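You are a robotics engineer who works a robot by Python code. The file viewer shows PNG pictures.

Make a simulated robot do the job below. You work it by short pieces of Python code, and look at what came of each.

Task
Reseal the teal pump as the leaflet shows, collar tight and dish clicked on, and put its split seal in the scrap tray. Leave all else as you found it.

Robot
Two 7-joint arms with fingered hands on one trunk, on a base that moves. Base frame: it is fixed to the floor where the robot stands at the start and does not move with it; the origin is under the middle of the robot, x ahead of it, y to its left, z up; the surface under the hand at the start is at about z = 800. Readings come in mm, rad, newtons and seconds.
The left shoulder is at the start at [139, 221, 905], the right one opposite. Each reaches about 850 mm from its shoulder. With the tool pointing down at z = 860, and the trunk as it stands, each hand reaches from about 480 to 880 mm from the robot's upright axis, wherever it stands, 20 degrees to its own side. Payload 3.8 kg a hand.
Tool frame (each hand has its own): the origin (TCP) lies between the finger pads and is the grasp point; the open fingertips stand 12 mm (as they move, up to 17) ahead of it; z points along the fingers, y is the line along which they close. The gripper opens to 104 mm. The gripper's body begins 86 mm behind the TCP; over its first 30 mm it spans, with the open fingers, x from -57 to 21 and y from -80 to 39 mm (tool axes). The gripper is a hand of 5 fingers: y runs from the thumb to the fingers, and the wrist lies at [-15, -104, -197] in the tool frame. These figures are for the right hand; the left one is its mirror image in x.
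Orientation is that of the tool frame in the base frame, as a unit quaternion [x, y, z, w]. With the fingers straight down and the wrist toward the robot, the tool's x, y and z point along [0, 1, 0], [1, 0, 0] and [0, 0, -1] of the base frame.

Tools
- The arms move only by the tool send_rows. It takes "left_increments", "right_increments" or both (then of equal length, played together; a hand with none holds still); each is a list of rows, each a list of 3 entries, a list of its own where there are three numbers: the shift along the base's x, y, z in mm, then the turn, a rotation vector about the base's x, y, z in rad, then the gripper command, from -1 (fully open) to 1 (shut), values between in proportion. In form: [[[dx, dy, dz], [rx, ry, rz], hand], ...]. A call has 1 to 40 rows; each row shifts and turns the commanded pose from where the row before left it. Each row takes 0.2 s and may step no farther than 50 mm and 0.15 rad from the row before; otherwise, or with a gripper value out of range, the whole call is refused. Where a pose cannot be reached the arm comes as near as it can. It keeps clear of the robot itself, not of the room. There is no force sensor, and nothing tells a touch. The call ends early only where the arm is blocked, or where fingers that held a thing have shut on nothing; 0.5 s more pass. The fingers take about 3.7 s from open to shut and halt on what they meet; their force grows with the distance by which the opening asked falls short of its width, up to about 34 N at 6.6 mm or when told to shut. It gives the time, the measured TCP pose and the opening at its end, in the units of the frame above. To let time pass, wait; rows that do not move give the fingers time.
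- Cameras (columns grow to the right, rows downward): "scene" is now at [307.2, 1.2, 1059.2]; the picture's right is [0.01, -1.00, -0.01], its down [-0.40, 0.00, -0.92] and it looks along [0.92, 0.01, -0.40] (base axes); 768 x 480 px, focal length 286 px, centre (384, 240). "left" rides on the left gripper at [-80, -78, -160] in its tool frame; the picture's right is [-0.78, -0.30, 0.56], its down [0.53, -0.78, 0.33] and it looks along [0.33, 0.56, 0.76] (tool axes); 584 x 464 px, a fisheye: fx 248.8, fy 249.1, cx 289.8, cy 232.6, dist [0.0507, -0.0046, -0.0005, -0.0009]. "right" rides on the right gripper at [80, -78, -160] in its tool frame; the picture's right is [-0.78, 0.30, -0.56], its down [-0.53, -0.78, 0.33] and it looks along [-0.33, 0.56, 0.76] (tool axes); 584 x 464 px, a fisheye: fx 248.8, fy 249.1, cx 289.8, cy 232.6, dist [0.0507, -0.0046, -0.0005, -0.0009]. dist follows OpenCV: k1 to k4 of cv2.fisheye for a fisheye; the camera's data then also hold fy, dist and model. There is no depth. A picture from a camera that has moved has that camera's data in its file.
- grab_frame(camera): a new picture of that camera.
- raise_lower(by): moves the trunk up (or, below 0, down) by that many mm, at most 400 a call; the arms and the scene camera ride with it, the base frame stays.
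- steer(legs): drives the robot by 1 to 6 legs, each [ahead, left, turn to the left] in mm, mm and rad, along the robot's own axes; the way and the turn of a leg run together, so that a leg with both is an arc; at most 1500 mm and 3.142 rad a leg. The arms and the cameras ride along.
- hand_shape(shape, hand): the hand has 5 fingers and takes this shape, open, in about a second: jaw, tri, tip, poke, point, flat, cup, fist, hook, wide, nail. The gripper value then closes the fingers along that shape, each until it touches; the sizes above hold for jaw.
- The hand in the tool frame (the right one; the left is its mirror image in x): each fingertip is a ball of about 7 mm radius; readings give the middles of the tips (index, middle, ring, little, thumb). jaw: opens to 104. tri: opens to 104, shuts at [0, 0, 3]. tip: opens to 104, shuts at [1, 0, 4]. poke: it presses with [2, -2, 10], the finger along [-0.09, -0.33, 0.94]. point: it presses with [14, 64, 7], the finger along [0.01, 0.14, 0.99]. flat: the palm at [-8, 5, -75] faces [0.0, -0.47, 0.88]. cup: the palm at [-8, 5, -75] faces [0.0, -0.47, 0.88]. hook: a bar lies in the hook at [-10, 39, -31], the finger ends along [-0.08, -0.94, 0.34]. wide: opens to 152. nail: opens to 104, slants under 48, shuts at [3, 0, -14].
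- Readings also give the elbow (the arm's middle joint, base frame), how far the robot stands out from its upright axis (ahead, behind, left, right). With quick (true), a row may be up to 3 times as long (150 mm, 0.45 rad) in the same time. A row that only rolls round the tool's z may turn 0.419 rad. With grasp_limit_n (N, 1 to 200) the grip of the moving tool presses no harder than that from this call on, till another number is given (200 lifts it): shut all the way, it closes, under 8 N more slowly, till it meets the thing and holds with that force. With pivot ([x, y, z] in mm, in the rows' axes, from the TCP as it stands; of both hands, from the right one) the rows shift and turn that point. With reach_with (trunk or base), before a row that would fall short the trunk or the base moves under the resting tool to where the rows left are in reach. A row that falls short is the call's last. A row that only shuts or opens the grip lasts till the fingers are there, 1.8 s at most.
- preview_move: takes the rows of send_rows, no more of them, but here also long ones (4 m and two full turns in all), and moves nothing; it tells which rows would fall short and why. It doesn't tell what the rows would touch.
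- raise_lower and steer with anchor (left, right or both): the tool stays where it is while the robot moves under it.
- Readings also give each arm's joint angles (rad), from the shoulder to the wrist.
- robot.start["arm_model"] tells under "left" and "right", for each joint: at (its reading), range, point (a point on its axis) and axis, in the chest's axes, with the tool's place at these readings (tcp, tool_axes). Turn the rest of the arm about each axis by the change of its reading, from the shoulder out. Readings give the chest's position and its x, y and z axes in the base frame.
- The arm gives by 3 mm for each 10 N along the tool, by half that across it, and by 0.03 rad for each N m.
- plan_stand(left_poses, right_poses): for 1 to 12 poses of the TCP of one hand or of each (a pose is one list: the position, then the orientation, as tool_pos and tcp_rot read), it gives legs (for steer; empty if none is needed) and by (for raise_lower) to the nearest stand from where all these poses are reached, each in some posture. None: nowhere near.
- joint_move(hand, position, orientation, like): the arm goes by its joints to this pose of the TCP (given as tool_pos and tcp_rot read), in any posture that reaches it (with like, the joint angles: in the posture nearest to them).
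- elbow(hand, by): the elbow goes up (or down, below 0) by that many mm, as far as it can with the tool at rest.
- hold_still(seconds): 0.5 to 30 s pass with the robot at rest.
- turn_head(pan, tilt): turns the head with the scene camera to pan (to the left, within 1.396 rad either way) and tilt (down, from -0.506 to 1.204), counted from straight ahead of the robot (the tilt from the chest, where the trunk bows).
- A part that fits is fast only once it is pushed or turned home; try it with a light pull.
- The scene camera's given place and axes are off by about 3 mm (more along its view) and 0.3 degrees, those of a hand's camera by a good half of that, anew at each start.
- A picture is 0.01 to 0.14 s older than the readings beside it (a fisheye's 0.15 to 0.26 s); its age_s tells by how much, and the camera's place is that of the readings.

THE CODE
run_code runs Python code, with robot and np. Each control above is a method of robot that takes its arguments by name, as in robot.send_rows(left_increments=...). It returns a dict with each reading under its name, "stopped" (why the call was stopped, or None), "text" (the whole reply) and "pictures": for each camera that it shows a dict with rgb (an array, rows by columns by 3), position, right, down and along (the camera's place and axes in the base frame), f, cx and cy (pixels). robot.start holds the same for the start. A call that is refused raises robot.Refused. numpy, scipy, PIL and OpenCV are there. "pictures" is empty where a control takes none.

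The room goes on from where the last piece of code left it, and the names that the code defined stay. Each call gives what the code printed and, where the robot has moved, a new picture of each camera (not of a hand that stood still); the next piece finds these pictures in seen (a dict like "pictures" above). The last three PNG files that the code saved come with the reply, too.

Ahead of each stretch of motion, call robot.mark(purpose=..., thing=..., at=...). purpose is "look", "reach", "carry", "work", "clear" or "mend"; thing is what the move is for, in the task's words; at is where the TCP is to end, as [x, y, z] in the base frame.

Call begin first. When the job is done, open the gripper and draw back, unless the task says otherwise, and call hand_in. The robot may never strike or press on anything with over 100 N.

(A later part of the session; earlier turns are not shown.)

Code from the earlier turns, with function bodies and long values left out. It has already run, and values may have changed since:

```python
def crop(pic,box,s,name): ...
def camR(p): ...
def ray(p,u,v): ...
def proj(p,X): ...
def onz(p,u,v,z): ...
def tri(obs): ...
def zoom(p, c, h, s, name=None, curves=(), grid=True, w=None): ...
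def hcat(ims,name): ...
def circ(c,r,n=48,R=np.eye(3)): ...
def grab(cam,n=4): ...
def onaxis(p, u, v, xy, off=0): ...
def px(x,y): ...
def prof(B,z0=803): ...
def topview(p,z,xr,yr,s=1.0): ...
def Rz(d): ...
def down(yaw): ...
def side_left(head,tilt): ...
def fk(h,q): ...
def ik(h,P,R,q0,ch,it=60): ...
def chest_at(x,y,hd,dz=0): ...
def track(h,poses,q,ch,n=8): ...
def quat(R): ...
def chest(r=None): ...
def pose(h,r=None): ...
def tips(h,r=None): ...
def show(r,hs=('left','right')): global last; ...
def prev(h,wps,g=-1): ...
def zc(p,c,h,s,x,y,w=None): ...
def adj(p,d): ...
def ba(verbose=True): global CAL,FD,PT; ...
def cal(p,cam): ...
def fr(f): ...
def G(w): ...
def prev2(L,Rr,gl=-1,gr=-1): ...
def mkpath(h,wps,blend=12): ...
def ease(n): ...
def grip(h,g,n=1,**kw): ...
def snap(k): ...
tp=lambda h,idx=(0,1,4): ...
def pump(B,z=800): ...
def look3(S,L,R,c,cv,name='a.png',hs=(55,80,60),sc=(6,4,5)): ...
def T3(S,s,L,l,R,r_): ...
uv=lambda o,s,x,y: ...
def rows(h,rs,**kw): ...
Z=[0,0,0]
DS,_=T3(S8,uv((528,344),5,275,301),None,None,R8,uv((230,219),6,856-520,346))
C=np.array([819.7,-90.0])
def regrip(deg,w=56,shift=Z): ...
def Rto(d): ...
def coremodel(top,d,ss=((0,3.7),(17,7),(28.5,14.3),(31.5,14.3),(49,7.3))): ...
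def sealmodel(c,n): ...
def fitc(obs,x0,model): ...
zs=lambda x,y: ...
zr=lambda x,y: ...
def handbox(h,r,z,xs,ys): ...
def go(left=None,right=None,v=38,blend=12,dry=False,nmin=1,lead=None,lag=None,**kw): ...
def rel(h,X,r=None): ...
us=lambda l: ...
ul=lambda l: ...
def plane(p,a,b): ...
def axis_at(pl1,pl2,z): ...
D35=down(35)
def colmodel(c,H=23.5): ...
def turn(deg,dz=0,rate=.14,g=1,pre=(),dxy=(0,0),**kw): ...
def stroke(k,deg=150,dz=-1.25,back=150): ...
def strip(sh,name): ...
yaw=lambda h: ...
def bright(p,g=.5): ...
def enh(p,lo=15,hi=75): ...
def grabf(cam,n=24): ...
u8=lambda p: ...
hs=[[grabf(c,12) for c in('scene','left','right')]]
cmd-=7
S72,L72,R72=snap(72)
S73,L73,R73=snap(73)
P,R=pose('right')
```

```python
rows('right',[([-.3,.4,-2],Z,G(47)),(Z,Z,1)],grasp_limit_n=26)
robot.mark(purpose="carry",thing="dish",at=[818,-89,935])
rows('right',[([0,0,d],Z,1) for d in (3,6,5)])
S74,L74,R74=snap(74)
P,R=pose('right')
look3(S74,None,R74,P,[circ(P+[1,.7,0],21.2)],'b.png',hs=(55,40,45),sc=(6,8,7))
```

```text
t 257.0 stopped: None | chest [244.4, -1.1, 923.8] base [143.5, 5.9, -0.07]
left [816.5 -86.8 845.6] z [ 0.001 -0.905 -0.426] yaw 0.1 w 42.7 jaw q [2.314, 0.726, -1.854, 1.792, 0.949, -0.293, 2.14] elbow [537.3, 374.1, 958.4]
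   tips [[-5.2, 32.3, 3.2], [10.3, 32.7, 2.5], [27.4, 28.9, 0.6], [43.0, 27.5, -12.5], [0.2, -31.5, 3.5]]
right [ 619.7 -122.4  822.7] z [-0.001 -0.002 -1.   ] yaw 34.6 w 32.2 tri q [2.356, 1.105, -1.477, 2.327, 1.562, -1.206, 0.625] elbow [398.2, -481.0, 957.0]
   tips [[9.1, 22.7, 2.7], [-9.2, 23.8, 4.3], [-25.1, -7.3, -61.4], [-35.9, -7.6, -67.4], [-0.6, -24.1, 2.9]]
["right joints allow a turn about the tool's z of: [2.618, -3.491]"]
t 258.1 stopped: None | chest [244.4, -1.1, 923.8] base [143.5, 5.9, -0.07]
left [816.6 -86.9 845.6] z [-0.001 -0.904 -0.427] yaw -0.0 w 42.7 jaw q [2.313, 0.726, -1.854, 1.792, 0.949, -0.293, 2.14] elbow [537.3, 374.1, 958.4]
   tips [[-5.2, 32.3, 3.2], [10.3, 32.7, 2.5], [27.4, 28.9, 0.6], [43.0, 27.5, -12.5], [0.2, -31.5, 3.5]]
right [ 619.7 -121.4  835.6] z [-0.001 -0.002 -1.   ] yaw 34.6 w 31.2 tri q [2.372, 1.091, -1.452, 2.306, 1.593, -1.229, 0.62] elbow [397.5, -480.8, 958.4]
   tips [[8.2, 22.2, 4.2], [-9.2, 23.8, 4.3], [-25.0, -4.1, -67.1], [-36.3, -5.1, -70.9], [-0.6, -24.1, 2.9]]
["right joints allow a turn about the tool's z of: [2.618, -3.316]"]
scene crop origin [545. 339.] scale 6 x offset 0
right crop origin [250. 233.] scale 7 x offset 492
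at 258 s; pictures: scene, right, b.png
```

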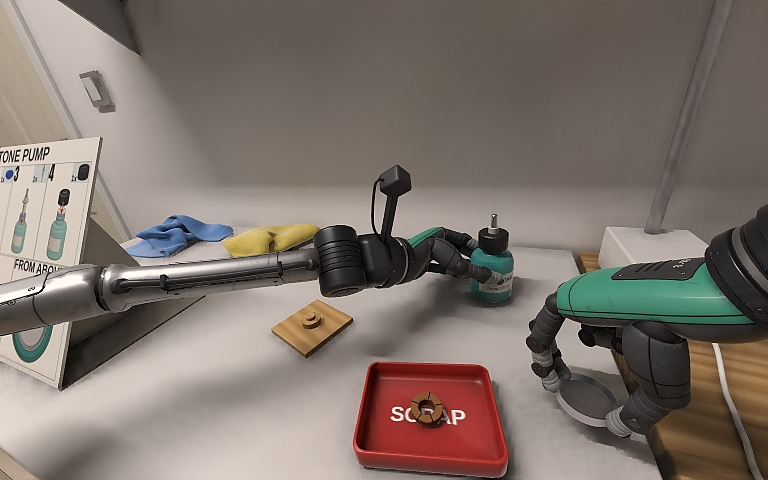

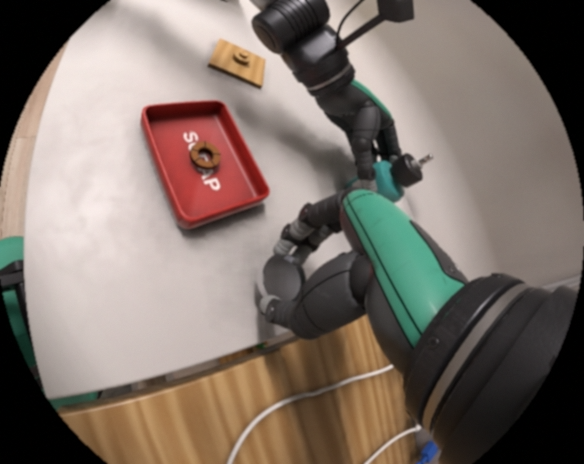

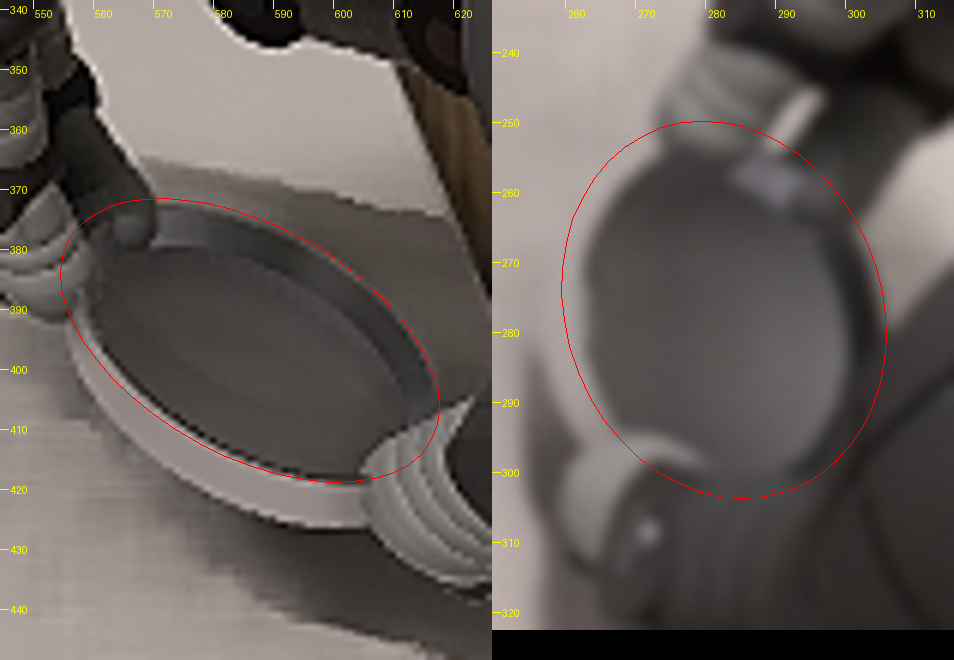

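```python
import inspect
print(pose('right'),pose('left'))
print(go(right=[([630,-121,890],D35),([745,-112,957],D35),([817,-89.8,952],D35)],blend=6,v=30,dry=True))
```

```text
(array([ 619.7, -121.4,  835.6]), array([[-0.56731245,  0.8235021 , -0.00093051],
       [ 0.8235021 ,  0.56731045, -0.00177097],
       [-0.00093051, -0.00177097, -0.999998  ]])) (array([816.6, -86.9, 845.6]), array([[-0.0007575 ,  0.999999  , -0.00119478],
       [ 0.42657426, -0.0007575 , -0.90445223],
       [-0.90445223, -0.00119478, -0.42657326]]))
11 rows ['every row is in reach']
True
at 258 s; pictures: scene
```

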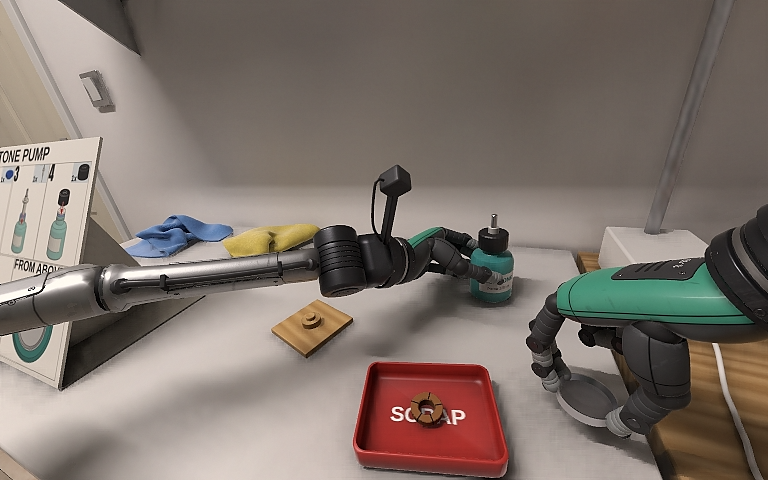

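```python
robot.mark(purpose='carry',thing='dish',at=[817,-89.8,935])
r=go(right=[([630,-121,890],D35),([745,-112,957],D35),([817,-89.8,952],D35)],blend=6,v=30)
S,L,R=snap(75)
look3(S,L,R,[818,-89.5,930],[],'a.png',hs=(45,80,60),sc=(8,5,6))
```

```text
t 260.6 stopped: None | chest [244.5, -1.1, 923.8] base [143.4, 5.9, -0.07]
right [820.  -91.1 950.1] z [-0.001 -0.002 -1.   ] yaw 35.1 w 31.0 tri q [2.452, 0.478, -1.45, 1.239, 1.731, -1.33, 0.143] elbow [506.4, -350.3, 1015.4]
   tips [[8.2, 22.2, 4.2], [-9.2, 23.8, 4.3], [-25.0, -4.1, -67.1], [-36.3, -5.1, -70.9], [-0.9, -24.9, 1.9]]
["right joints allow a turn about the tool's z of: [1.92, -0.873]"]
scene crop origin [461. 163.] scale 8 x offset 0
left crop origin [305. 120.] scale 5 x offset 528
right crop origin [223. 222.] scale 6 x offset 1128
at 261 s; pictures: scene, right, a.png
```

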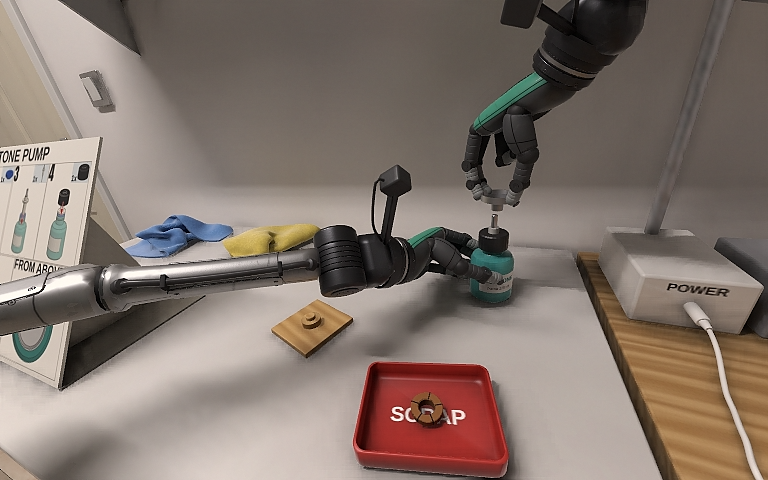

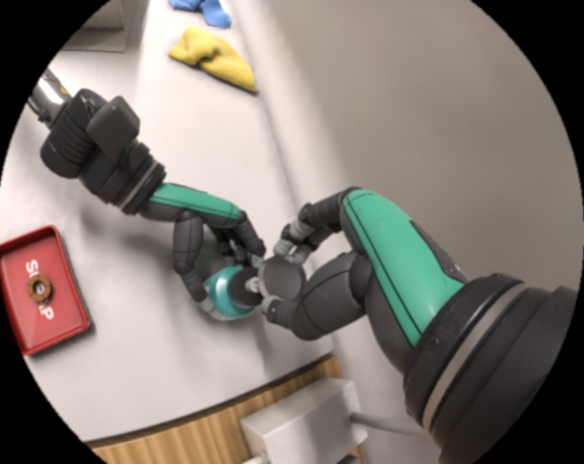

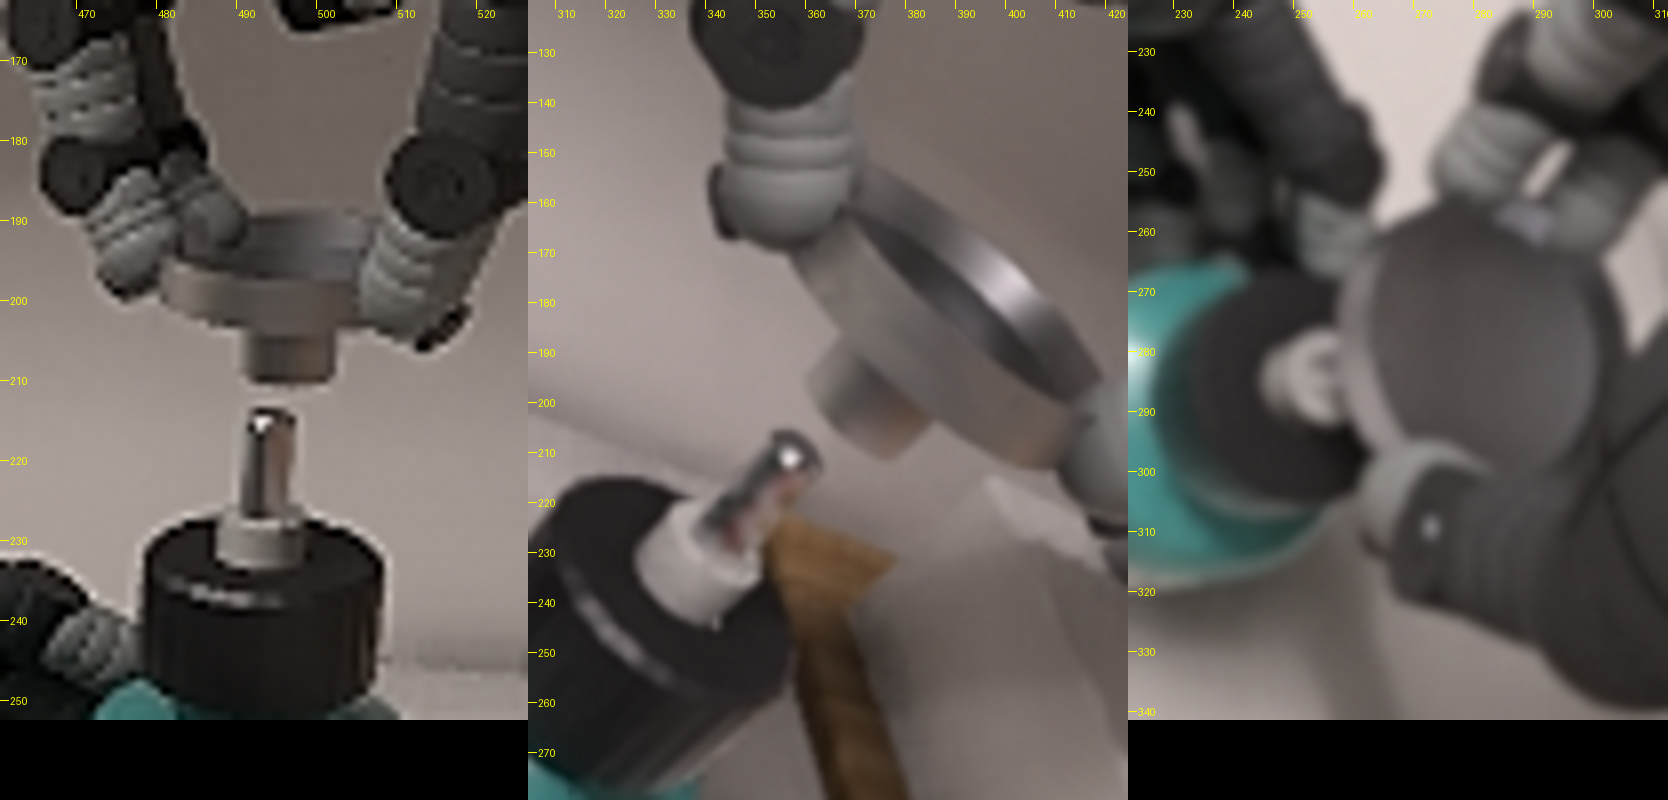

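```python
oS=(461,163);oL=(305,120)
hub=T3(S,uv(oS,8,288,374),L,uv(oL,5,849-528,424),None,None)
stem=T3(S,uv(oS,8,271.5,413),L,uv(oL,5,801-528,449),None,None)
boss=T3(S,uv(oS,8,262,518),L,uv(oL,5,716-528,541),None,None)
print(hub,stem,boss)
h=np.array(hub[0] if isinstance(hub,tuple) else hub);s=np.array(stem[0] if isinstance(stem,tuple) else stem)
cv=[circ(h,7.2),circ(h+[0,0,12],19),circ(h+[0,0,21],19),circ(s,3.75),circ(s-[0,0,18],3.75),circ(s-[0,0,18],7)]
look3(S,L,None,[818,-89.5,927],cv,'a.png',hs=(30,55,60),sc=(14,8,6))
```

```text
(array([815.6, -91.6, 929.3]), [0.2, 0.2]) (array([817.1, -90. , 922.6]), [0.6, 0.6]) (array([817.4, -90. , 904.5]), [1.5, 1.5])
scene crop origin [472. 180.] scale 14 x offset 0
left crop origin [321. 149.] scale 8 x offset 616
at 261 s; pictures: a.png
```

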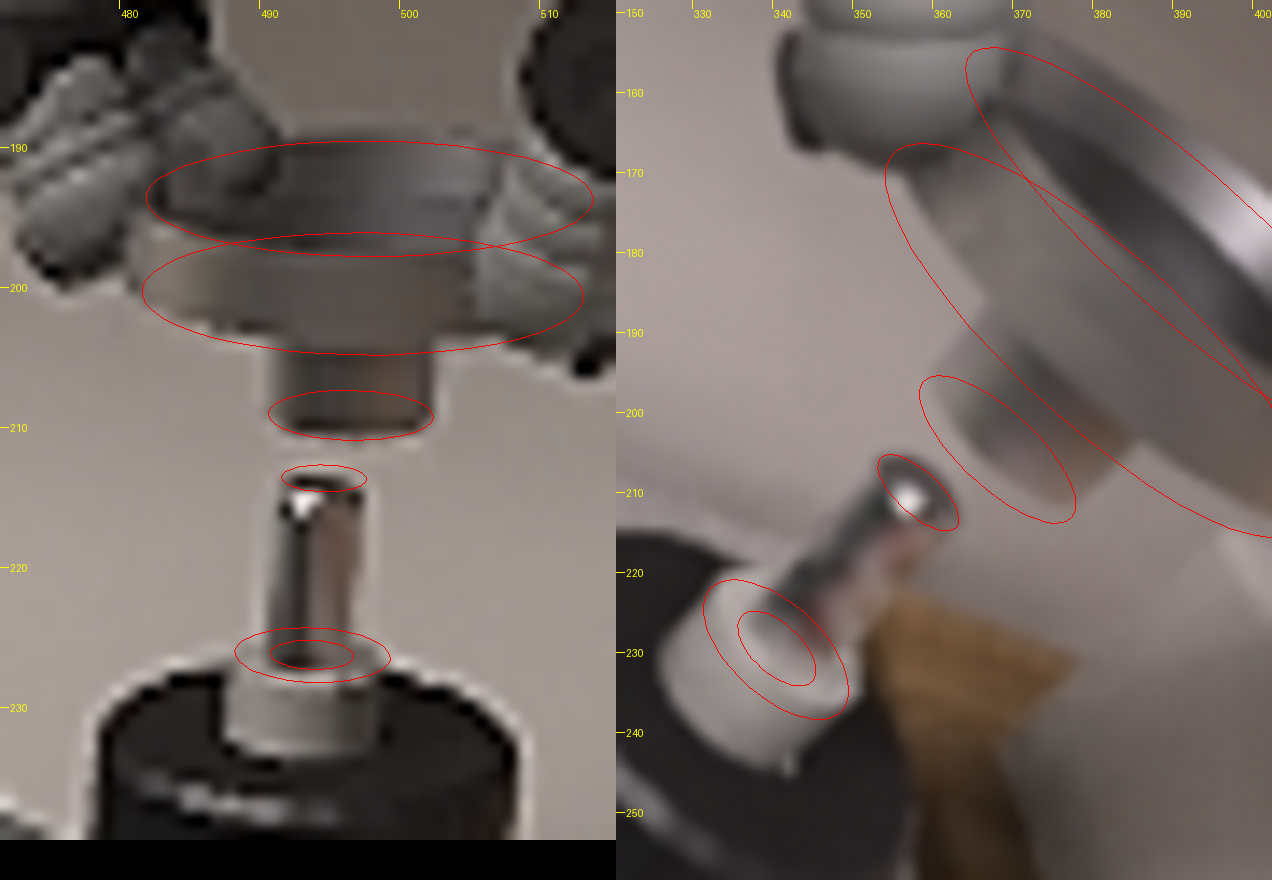

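```python
r=rows('right',[([1,1.1,-2],[0,0,0],1),([0.5,0.5,-2.5],[0,0,0],1)])
S,L,R=snap(76)
h=s+[0,0,2.5]
cv=[circ(h,7.2),circ(s,3.75),circ(s-[0,0,18],3.75),circ(s-[0,0,18],7)]
look3(S,L,None,[818,-89.5,927],cv,'a.png',hs=(30,55,60),sc=(14,8,6))
```

```text
t 261.5 stopped: None | chest [244.5, -1.1, 923.8] base [143.5, 5.9, -0.07]
left [816.6 -86.8 845.6] z [-0.001 -0.904 -0.427] yaw -0.0 w 42.7 jaw q [2.314, 0.724, -1.855, 1.792, 0.949, -0.293, 2.14] elbow [537.3, 374.1, 958.4]
   tips [[-5.2, 32.3, 3.2], [10.3, 32.7, 2.5], [26.7, 30.0, -0.1], [43.0, 27.5, -12.5], [0.2, -31.5, 3.5]]
right [819.9 -89.4 947.5] z [ 0.002 -0.001 -1.   ] yaw 35.1 w 31.0 tri q [2.445, 0.482, -1.45, 1.25, 1.724, -1.323, 0.15] elbow [506.9, -352.1, 1015.1]
   tips [[8.2, 22.2, 4.2], [-9.2, 23.8, 4.3], [-25.0, -4.1, -67.1], [-36.3, -5.1, -70.9], [-0.9, -24.9, 1.9]]
["right joints allow a turn about the tool's z of: [1.92, -0.873]"]
scene crop origin [472. 180.] scale 14 x offset 0
left crop origin [321. 149.] scale 8 x offset 616
at 261 s; pictures: scene, right, a.png
```

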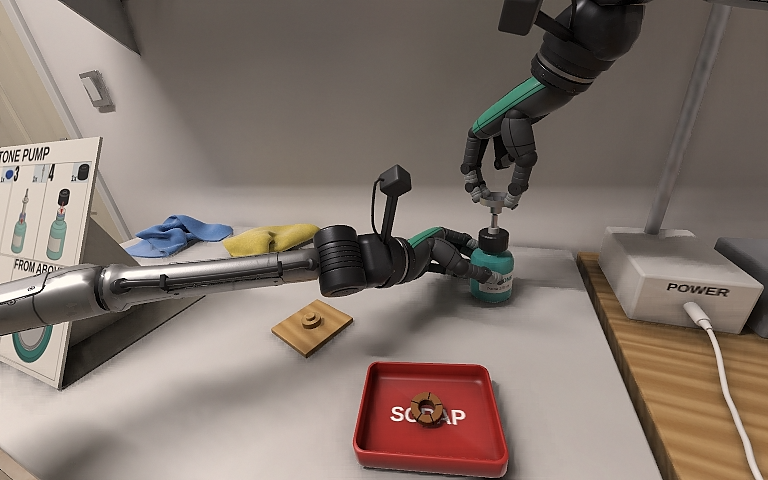

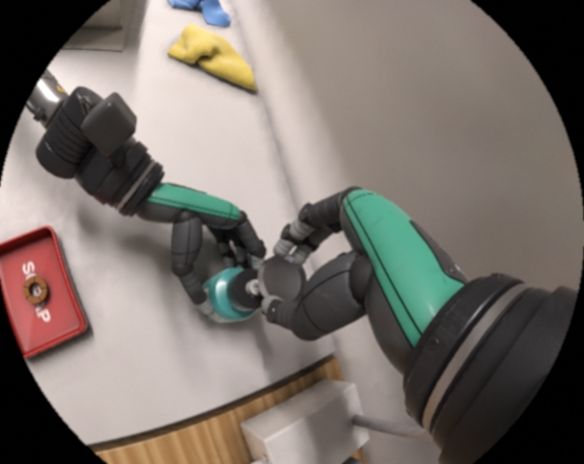

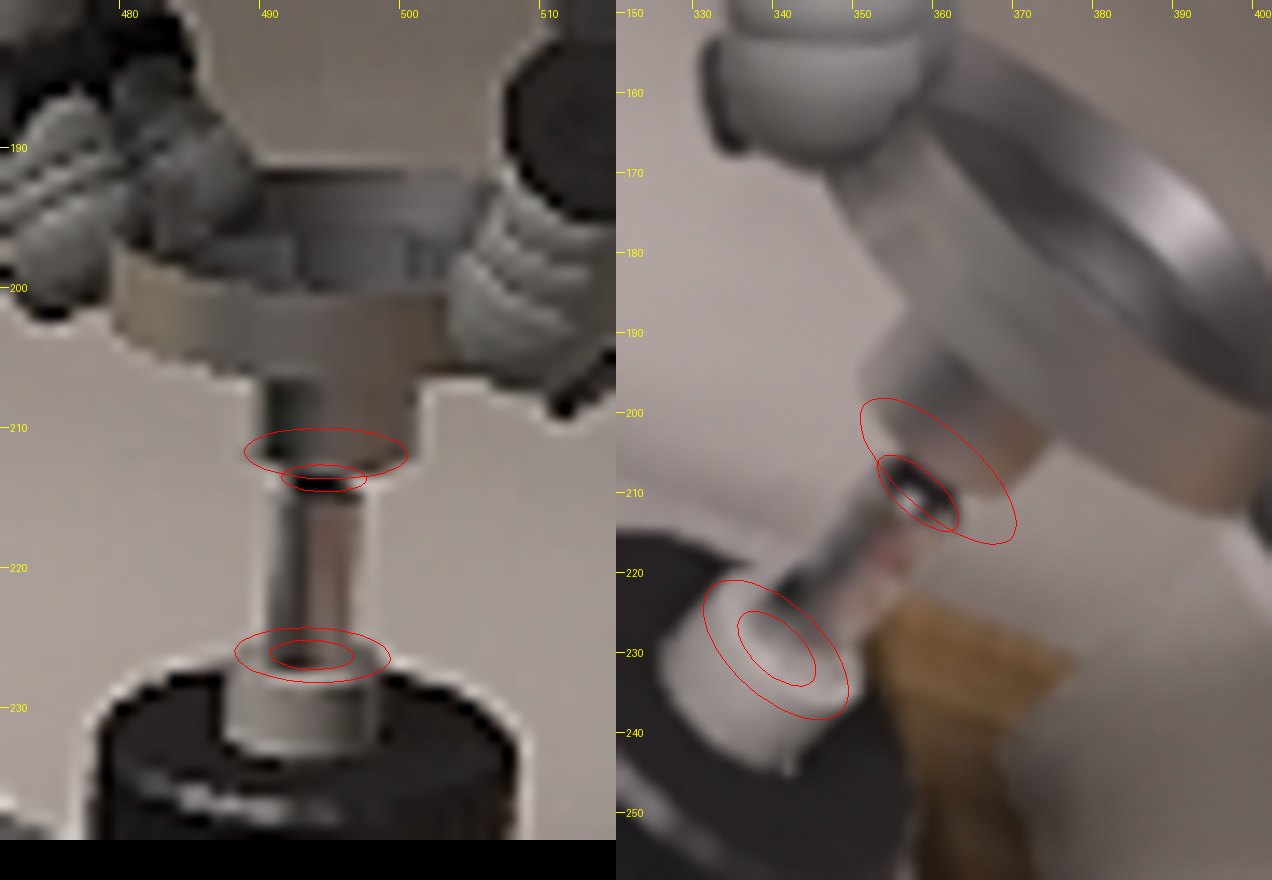

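```python
S,L,R=snap(77)
print(S.get('age_s'),L.get('age_s'),R.get('age_s'),pose('right')[0],pose('left')[0])
oS=(472,180);oL=(321,149)
hub=T3(S,uv(oS,14,339,450),L,uv(oL,8,935-616,430),None,None);print(hub)
h=hub[0]
cv=[circ(h,7.2),circ(h+[0,0,12],19.5),circ(h+[0,0,20.5],19.5),circ(s,3.75),circ(s-[0,0,18],3.75),circ(s-[0,0,18],7),circ(s-[0,0,25.5],18.5)]
look3(S,L,R,[818,-89.5,927],cv,'a.png',hs=(32,72,55),sc=(12,6,7))
```

```text
0.051 0.212 0.205 [819.9 -89.4 947.5] [816.6 -86.8 845.6]
(array([821.6, -92.5, 924.4]), [0.7, 0.7])
scene crop origin [470. 178.] scale 12 x offset 0
left crop origin [308. 132.] scale 6 x offset 576
right crop origin [228. 227.] scale 7 x offset 1224
at 261 s; pictures: a.png
```

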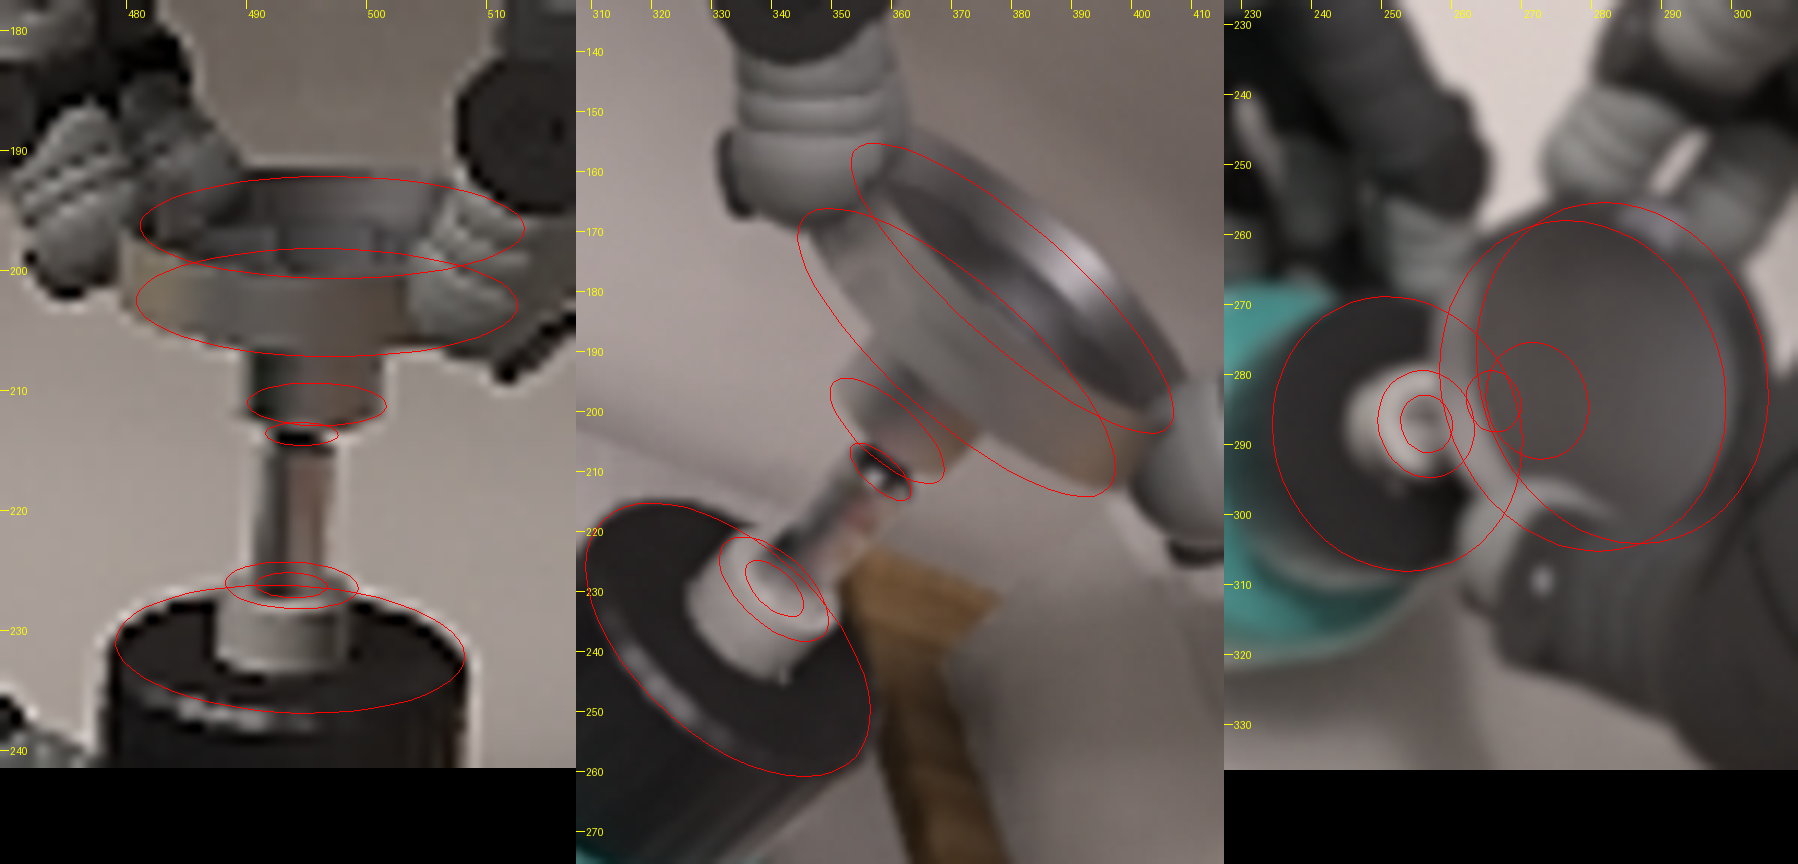

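```python
r=robot.hold_still(seconds=0.5);show(r,['right'])
S,L,R=snap(78)
look3(S,L,R,[818,-89.5,927],cv,'a.png',hs=(32,72,55),sc=(12,6,7))
```

```text
t 262.0 stopped: None | chest [244.4, -1.1, 923.8] base [143.5, 5.9, -0.07]
right [820.4 -89.6 947.1] z [ 0.002 -0.001 -1.   ] yaw 35.1 w 31.0 tri q [2.443, 0.482, -1.45, 1.25, 1.724, -1.321, 0.15] elbow [504.9, -349.2, 1010.0]
   tips [[8.2, 22.2, 4.2], [-9.2, 23.8, 4.3], [-25.0, -4.1, -67.1], [-36.3, -5.1, -70.9], [-0.9, -24.9, 1.9]]
scene crop origin [470. 178.] scale 12 x offset 0
left crop origin [308. 132.] scale 6 x offset 576
right crop origin [228. 227.] scale 7 x offset 1224
at 262 s; pictures: scene, a.png
```

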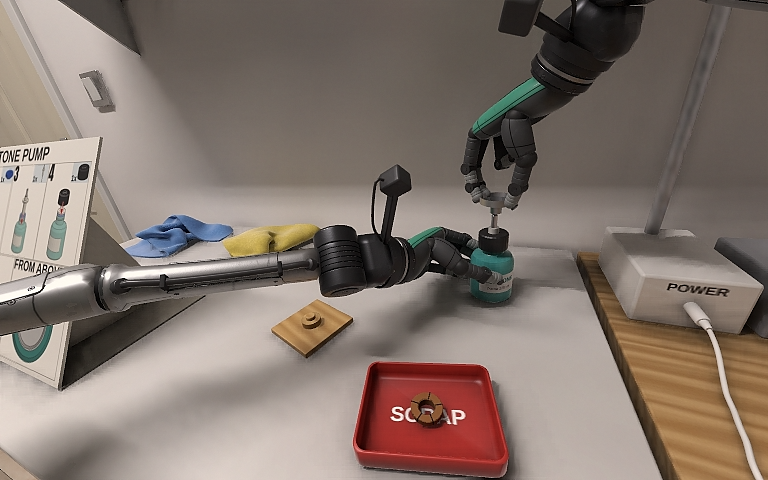

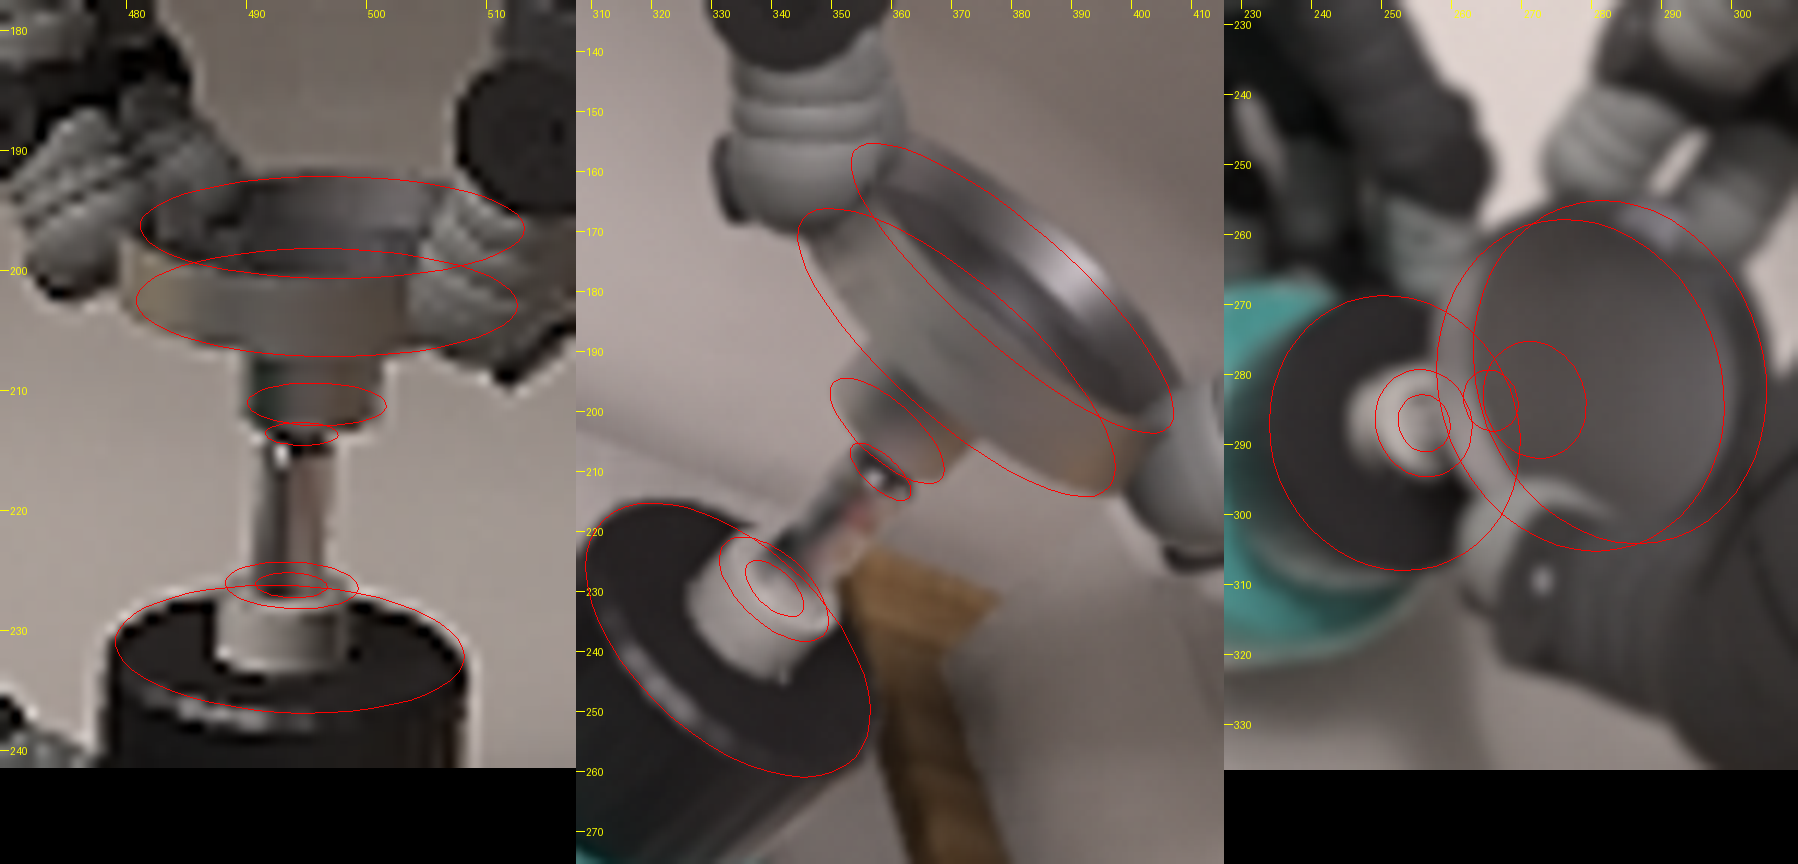

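```python
r=rows('right',[([-2,1.1,0],[0,0,0],1),([-1.9,1.0,0],[0,0,0],1),([0,0,0],[0,0,0],1)])
S,L,R=snap(79)
h=s+[0,0,1.5]
cv=[circ(h,7.2),circ(h+[0,0,12],19.5),circ(h+[0,0,20.5],19.5),circ(s,3.75),circ(s-[0,0,18],3.75),circ(s-[0,0,18],7),circ(s-[0,0,25.5],18.5)]
look3(S,L,R,[818,-89.5,927],cv,'a.png',hs=(32,72,55),sc=(12,6,7))
```

```text
t 262.6 stopped: None | chest [244.4, -1.1, 923.8] base [143.5, 5.9, -0.07]
left [816.6 -86.8 845.6] z [-0.001 -0.904 -0.427] yaw -0.0 w 42.7 jaw q [2.314, 0.724, -1.855, 1.792, 0.949, -0.293, 2.14] elbow [537.3, 374.1, 958.4]
   tips [[-5.2, 32.3, 3.2], [10.3, 32.7, 2.5], [26.7, 30.0, -0.1], [43.0, 27.5, -12.5], [0.2, -31.5, 3.5]]
right [816.5 -86.8 946.8] z [ 0.003 -0.004 -1.   ] yaw 35.2 w 31.0 tri q [2.447, 0.487, -1.45, 1.272, 1.721, -1.321, 0.168] elbow [506.9, -351.6, 1011.8]
   tips [[8.2, 22.2, 4.2], [-9.2, 23.8, 4.3], [-25.0, -4.1, -67.1], [-36.3, -5.1, -70.9], [-0.9, -24.9, 1.9]]
["right joints allow a turn about the tool's z of: [1.92, -0.873]"]
scene crop origin [470. 178.] scale 12 x offset 0
left crop origin [308. 132.] scale 6 x offset 576
right crop origin [232. 227.] scale 7 x offset 1224
at 263 s; pictures: scene, right, a.png
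```

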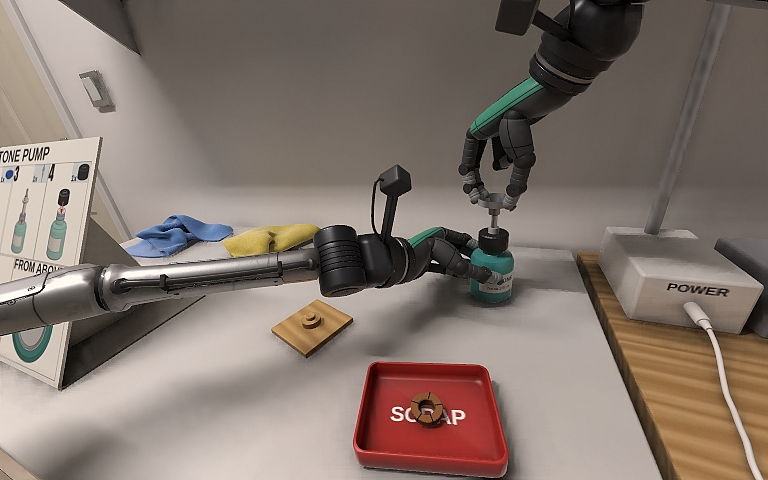

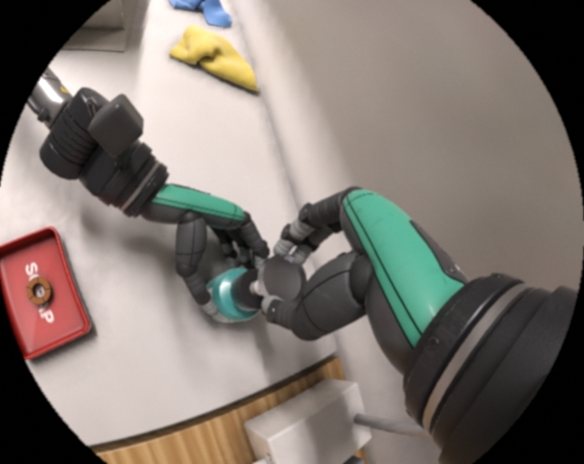

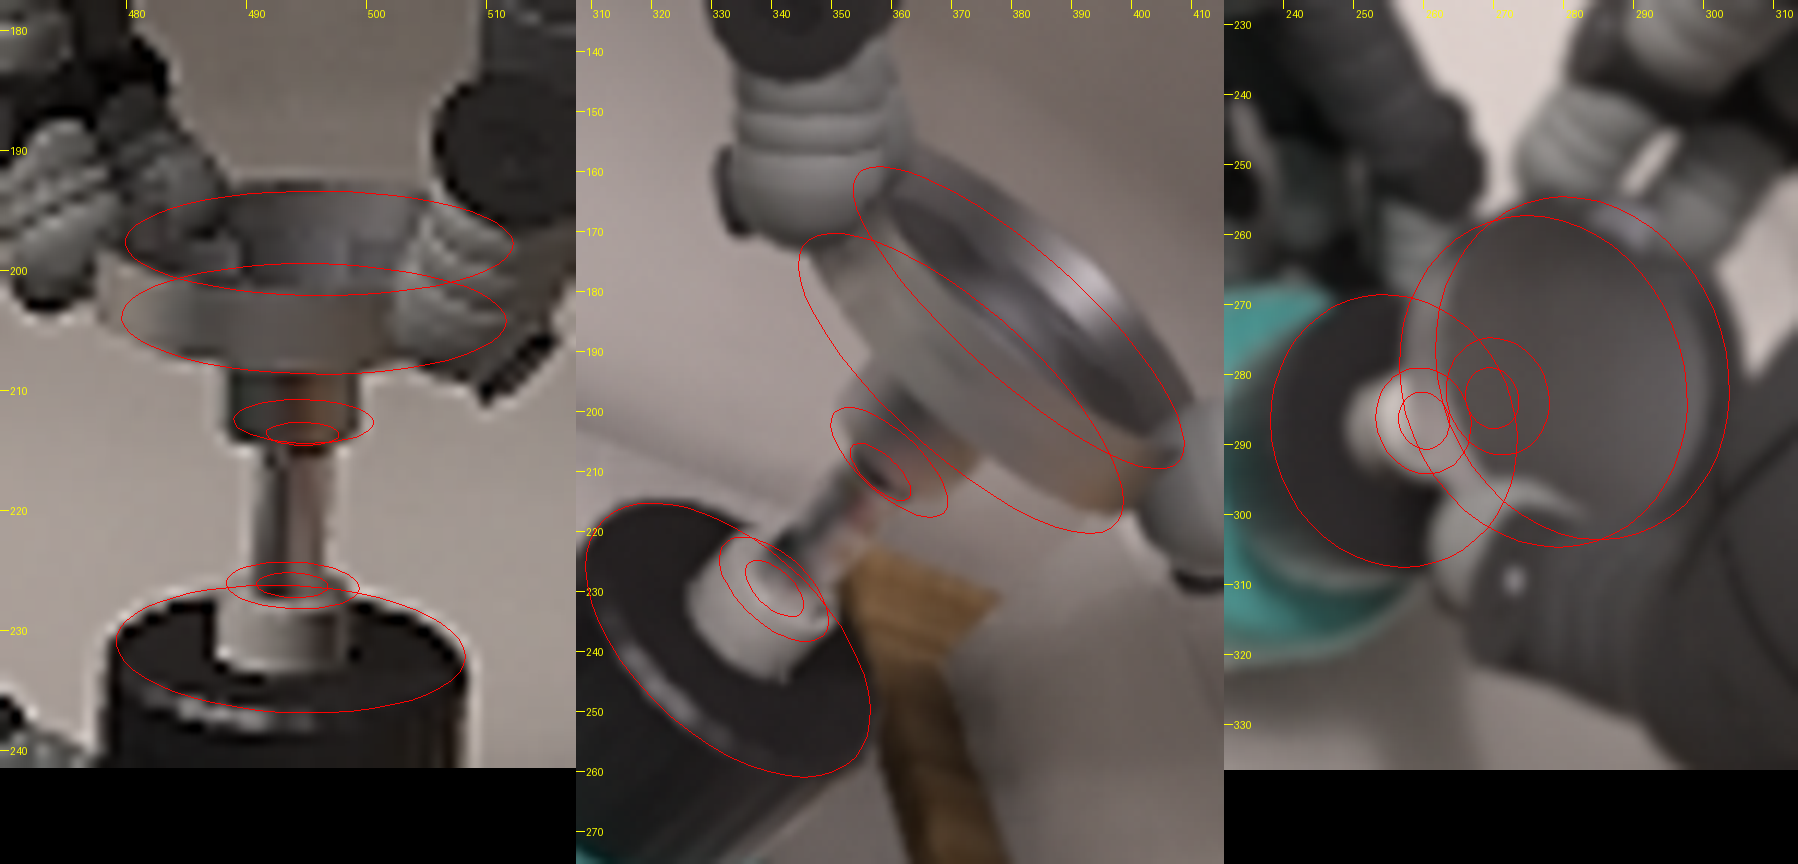

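```python
robot.mark(purpose='work',thing='dish',at=[816.4,-87.4,934])
r=rows('right',[([-0.2,-0.5,-2],[0,0,0],1),([0,0,-3],[0,0,0],1),([0,0,-3],[0,0,0],1),([0,0,-1],[0,0,0],1),([0,0,0],[0,0,0],1)])
S,L,R=snap(80)
h=s+[0,0,-9.6]
cv=[circ(h,7.2),circ(h+[0,0,12],19.5),circ(h+[0,0,21],19.5),circ(s-[0,0,18],7),circ(s-[0,0,25.5],18.5)]
look3(S,L,R,[818,-89.5,922],cv,'a.png',hs=(32,72,55),sc=(12,6,7))
```

```text
t 264.0 stopped: None | chest [244.5, -1.1, 923.8] base [143.5, 5.9, -0.07]
left [816.7 -87.  845.7] z [ 0.    -0.904 -0.427] yaw -0.0 w 42.7 jaw q [2.314, 0.724, -1.854, 1.792, 0.948, -0.293, 2.14] elbow [537.3, 374.1, 958.4]
   tips [[-5.5, 31.6, 4.6], [12.1, 33.2, 2.6], [26.7, 30.0, -0.1], [43.0, 27.5, -12.5], [0.2, -31.5, 3.5]]
right [815.2 -88.3 937.4] z [ 0.003 -0.004 -1.   ] yaw 35.2 w 31.0 tri q [2.429, 0.504, -1.452, 1.3, 1.71, -1.307, 0.176] elbow [506.8, -356.2, 1008.8]
   tips [[8.2, 22.2, 4.2], [-9.2, 23.8, 4.3], [-25.0, -4.1, -67.1], [-36.3, -5.1, -70.9], [-0.9, -24.9, 1.9]]
["right joints allow a turn about the tool's z of: [1.92, -1.047]"]
scene crop origin [470. 182.] scale 12 x offset 0
left crop origin [302. 138.] scale 6 x offset 576
right crop origin [236. 225.] scale 7 x offset 1224
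at 264 s; pictures: scene, right, a.png
```

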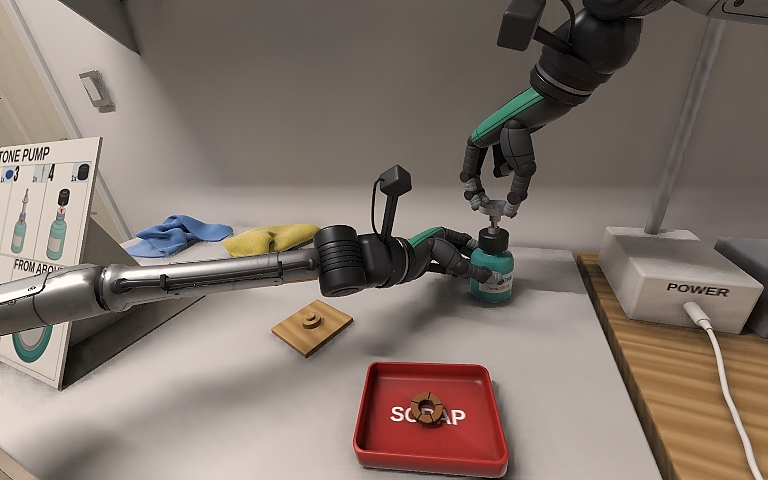

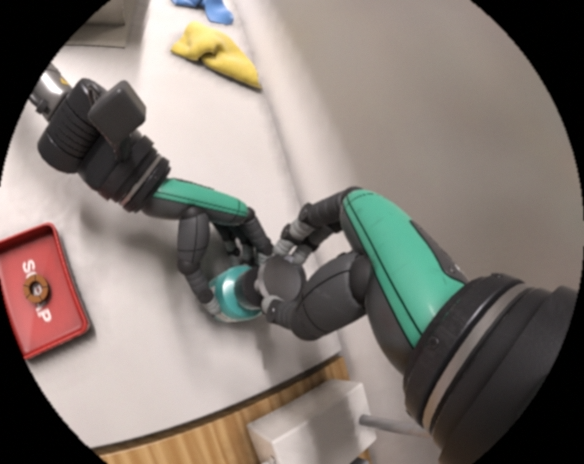

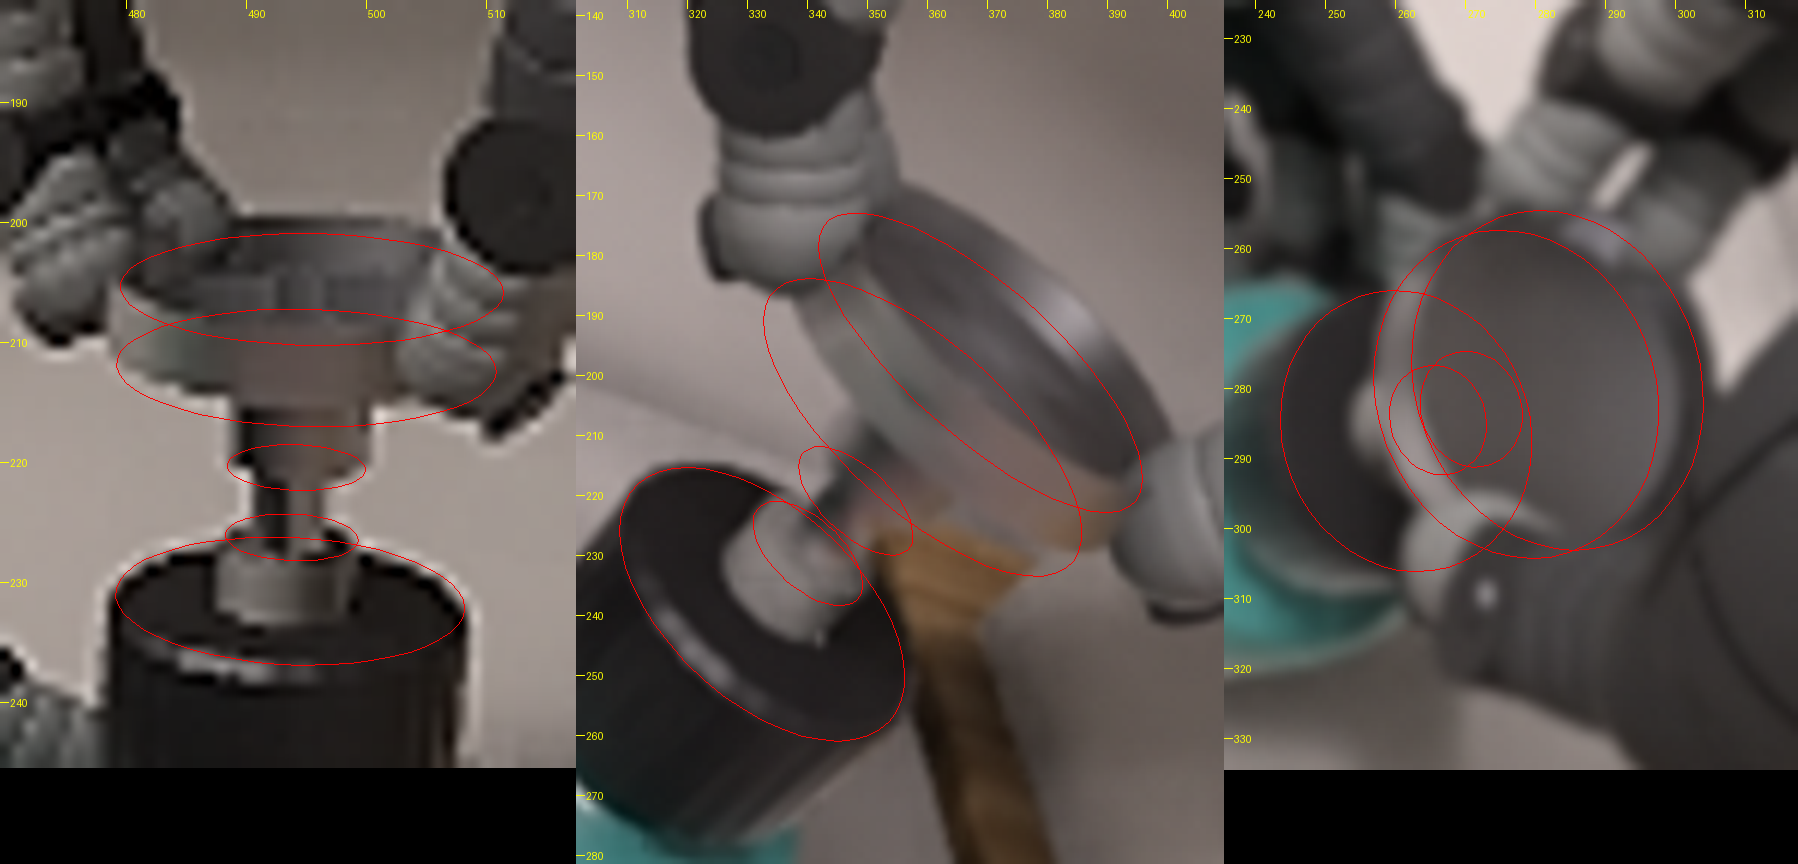

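```python
r=rows('right',[([0.3,0.3,-2],[0,0,0],1),([0,0,-2],[0,0,0],1),([0,0,-2],[0,0,0],1),([0,0,-1.5],[0,0,0],1),([0,0,0],[0,0,0],1)],grasp_limit_n=200)
S,L,R=snap(81)
look3(S,L,R,[818,-89.5,922],cv,'a.png',hs=(32,72,55),sc=(12,6,7))
```

```text
t 265.1 stopped: None | chest [244.1, -2.5, 923.3] base [143.5, 5.9, -0.07]
left [816.4 -86.8 845.7] z [ 0.002 -0.905 -0.425] yaw 0.0 w 42.7 jaw q [2.311, 0.724, -1.854, 1.791, 0.946, -0.291, 2.14] elbow [538.0, 375.3, 959.5]
   tips [[-5.5, 31.6, 4.6], [12.1, 33.2, 2.6], [26.7, 30.0, -0.1], [43.0, 27.5, -12.5], [0.2, -31.5, 3.5]]
right [815.9 -87.6 934.5] z [ 0.008 -0.002 -1.   ] yaw 35.1 w 28.9 tri q [2.423, 0.506, -1.45, 1.306, 1.703, -1.3, 0.18] elbow [504.3, -356.0, 1007.0]
   tips [[10.2, 20.8, 3.0], [-9.2, 23.8, 4.3], [-25.0, -4.1, -67.1], [-36.3, -5.1, -70.9], [-1.4, -23.7, 3.1]]
["right joints allow a turn about the tool's z of: [1.92, -1.047]"]
scene crop origin [470. 182.] scale 12 x offset 0
left crop origin [301. 137.] scale 6 x offset 576
right crop origin [235. 226.] scale 7 x offset 1224
at 265 s; pictures: scene, a.png
```

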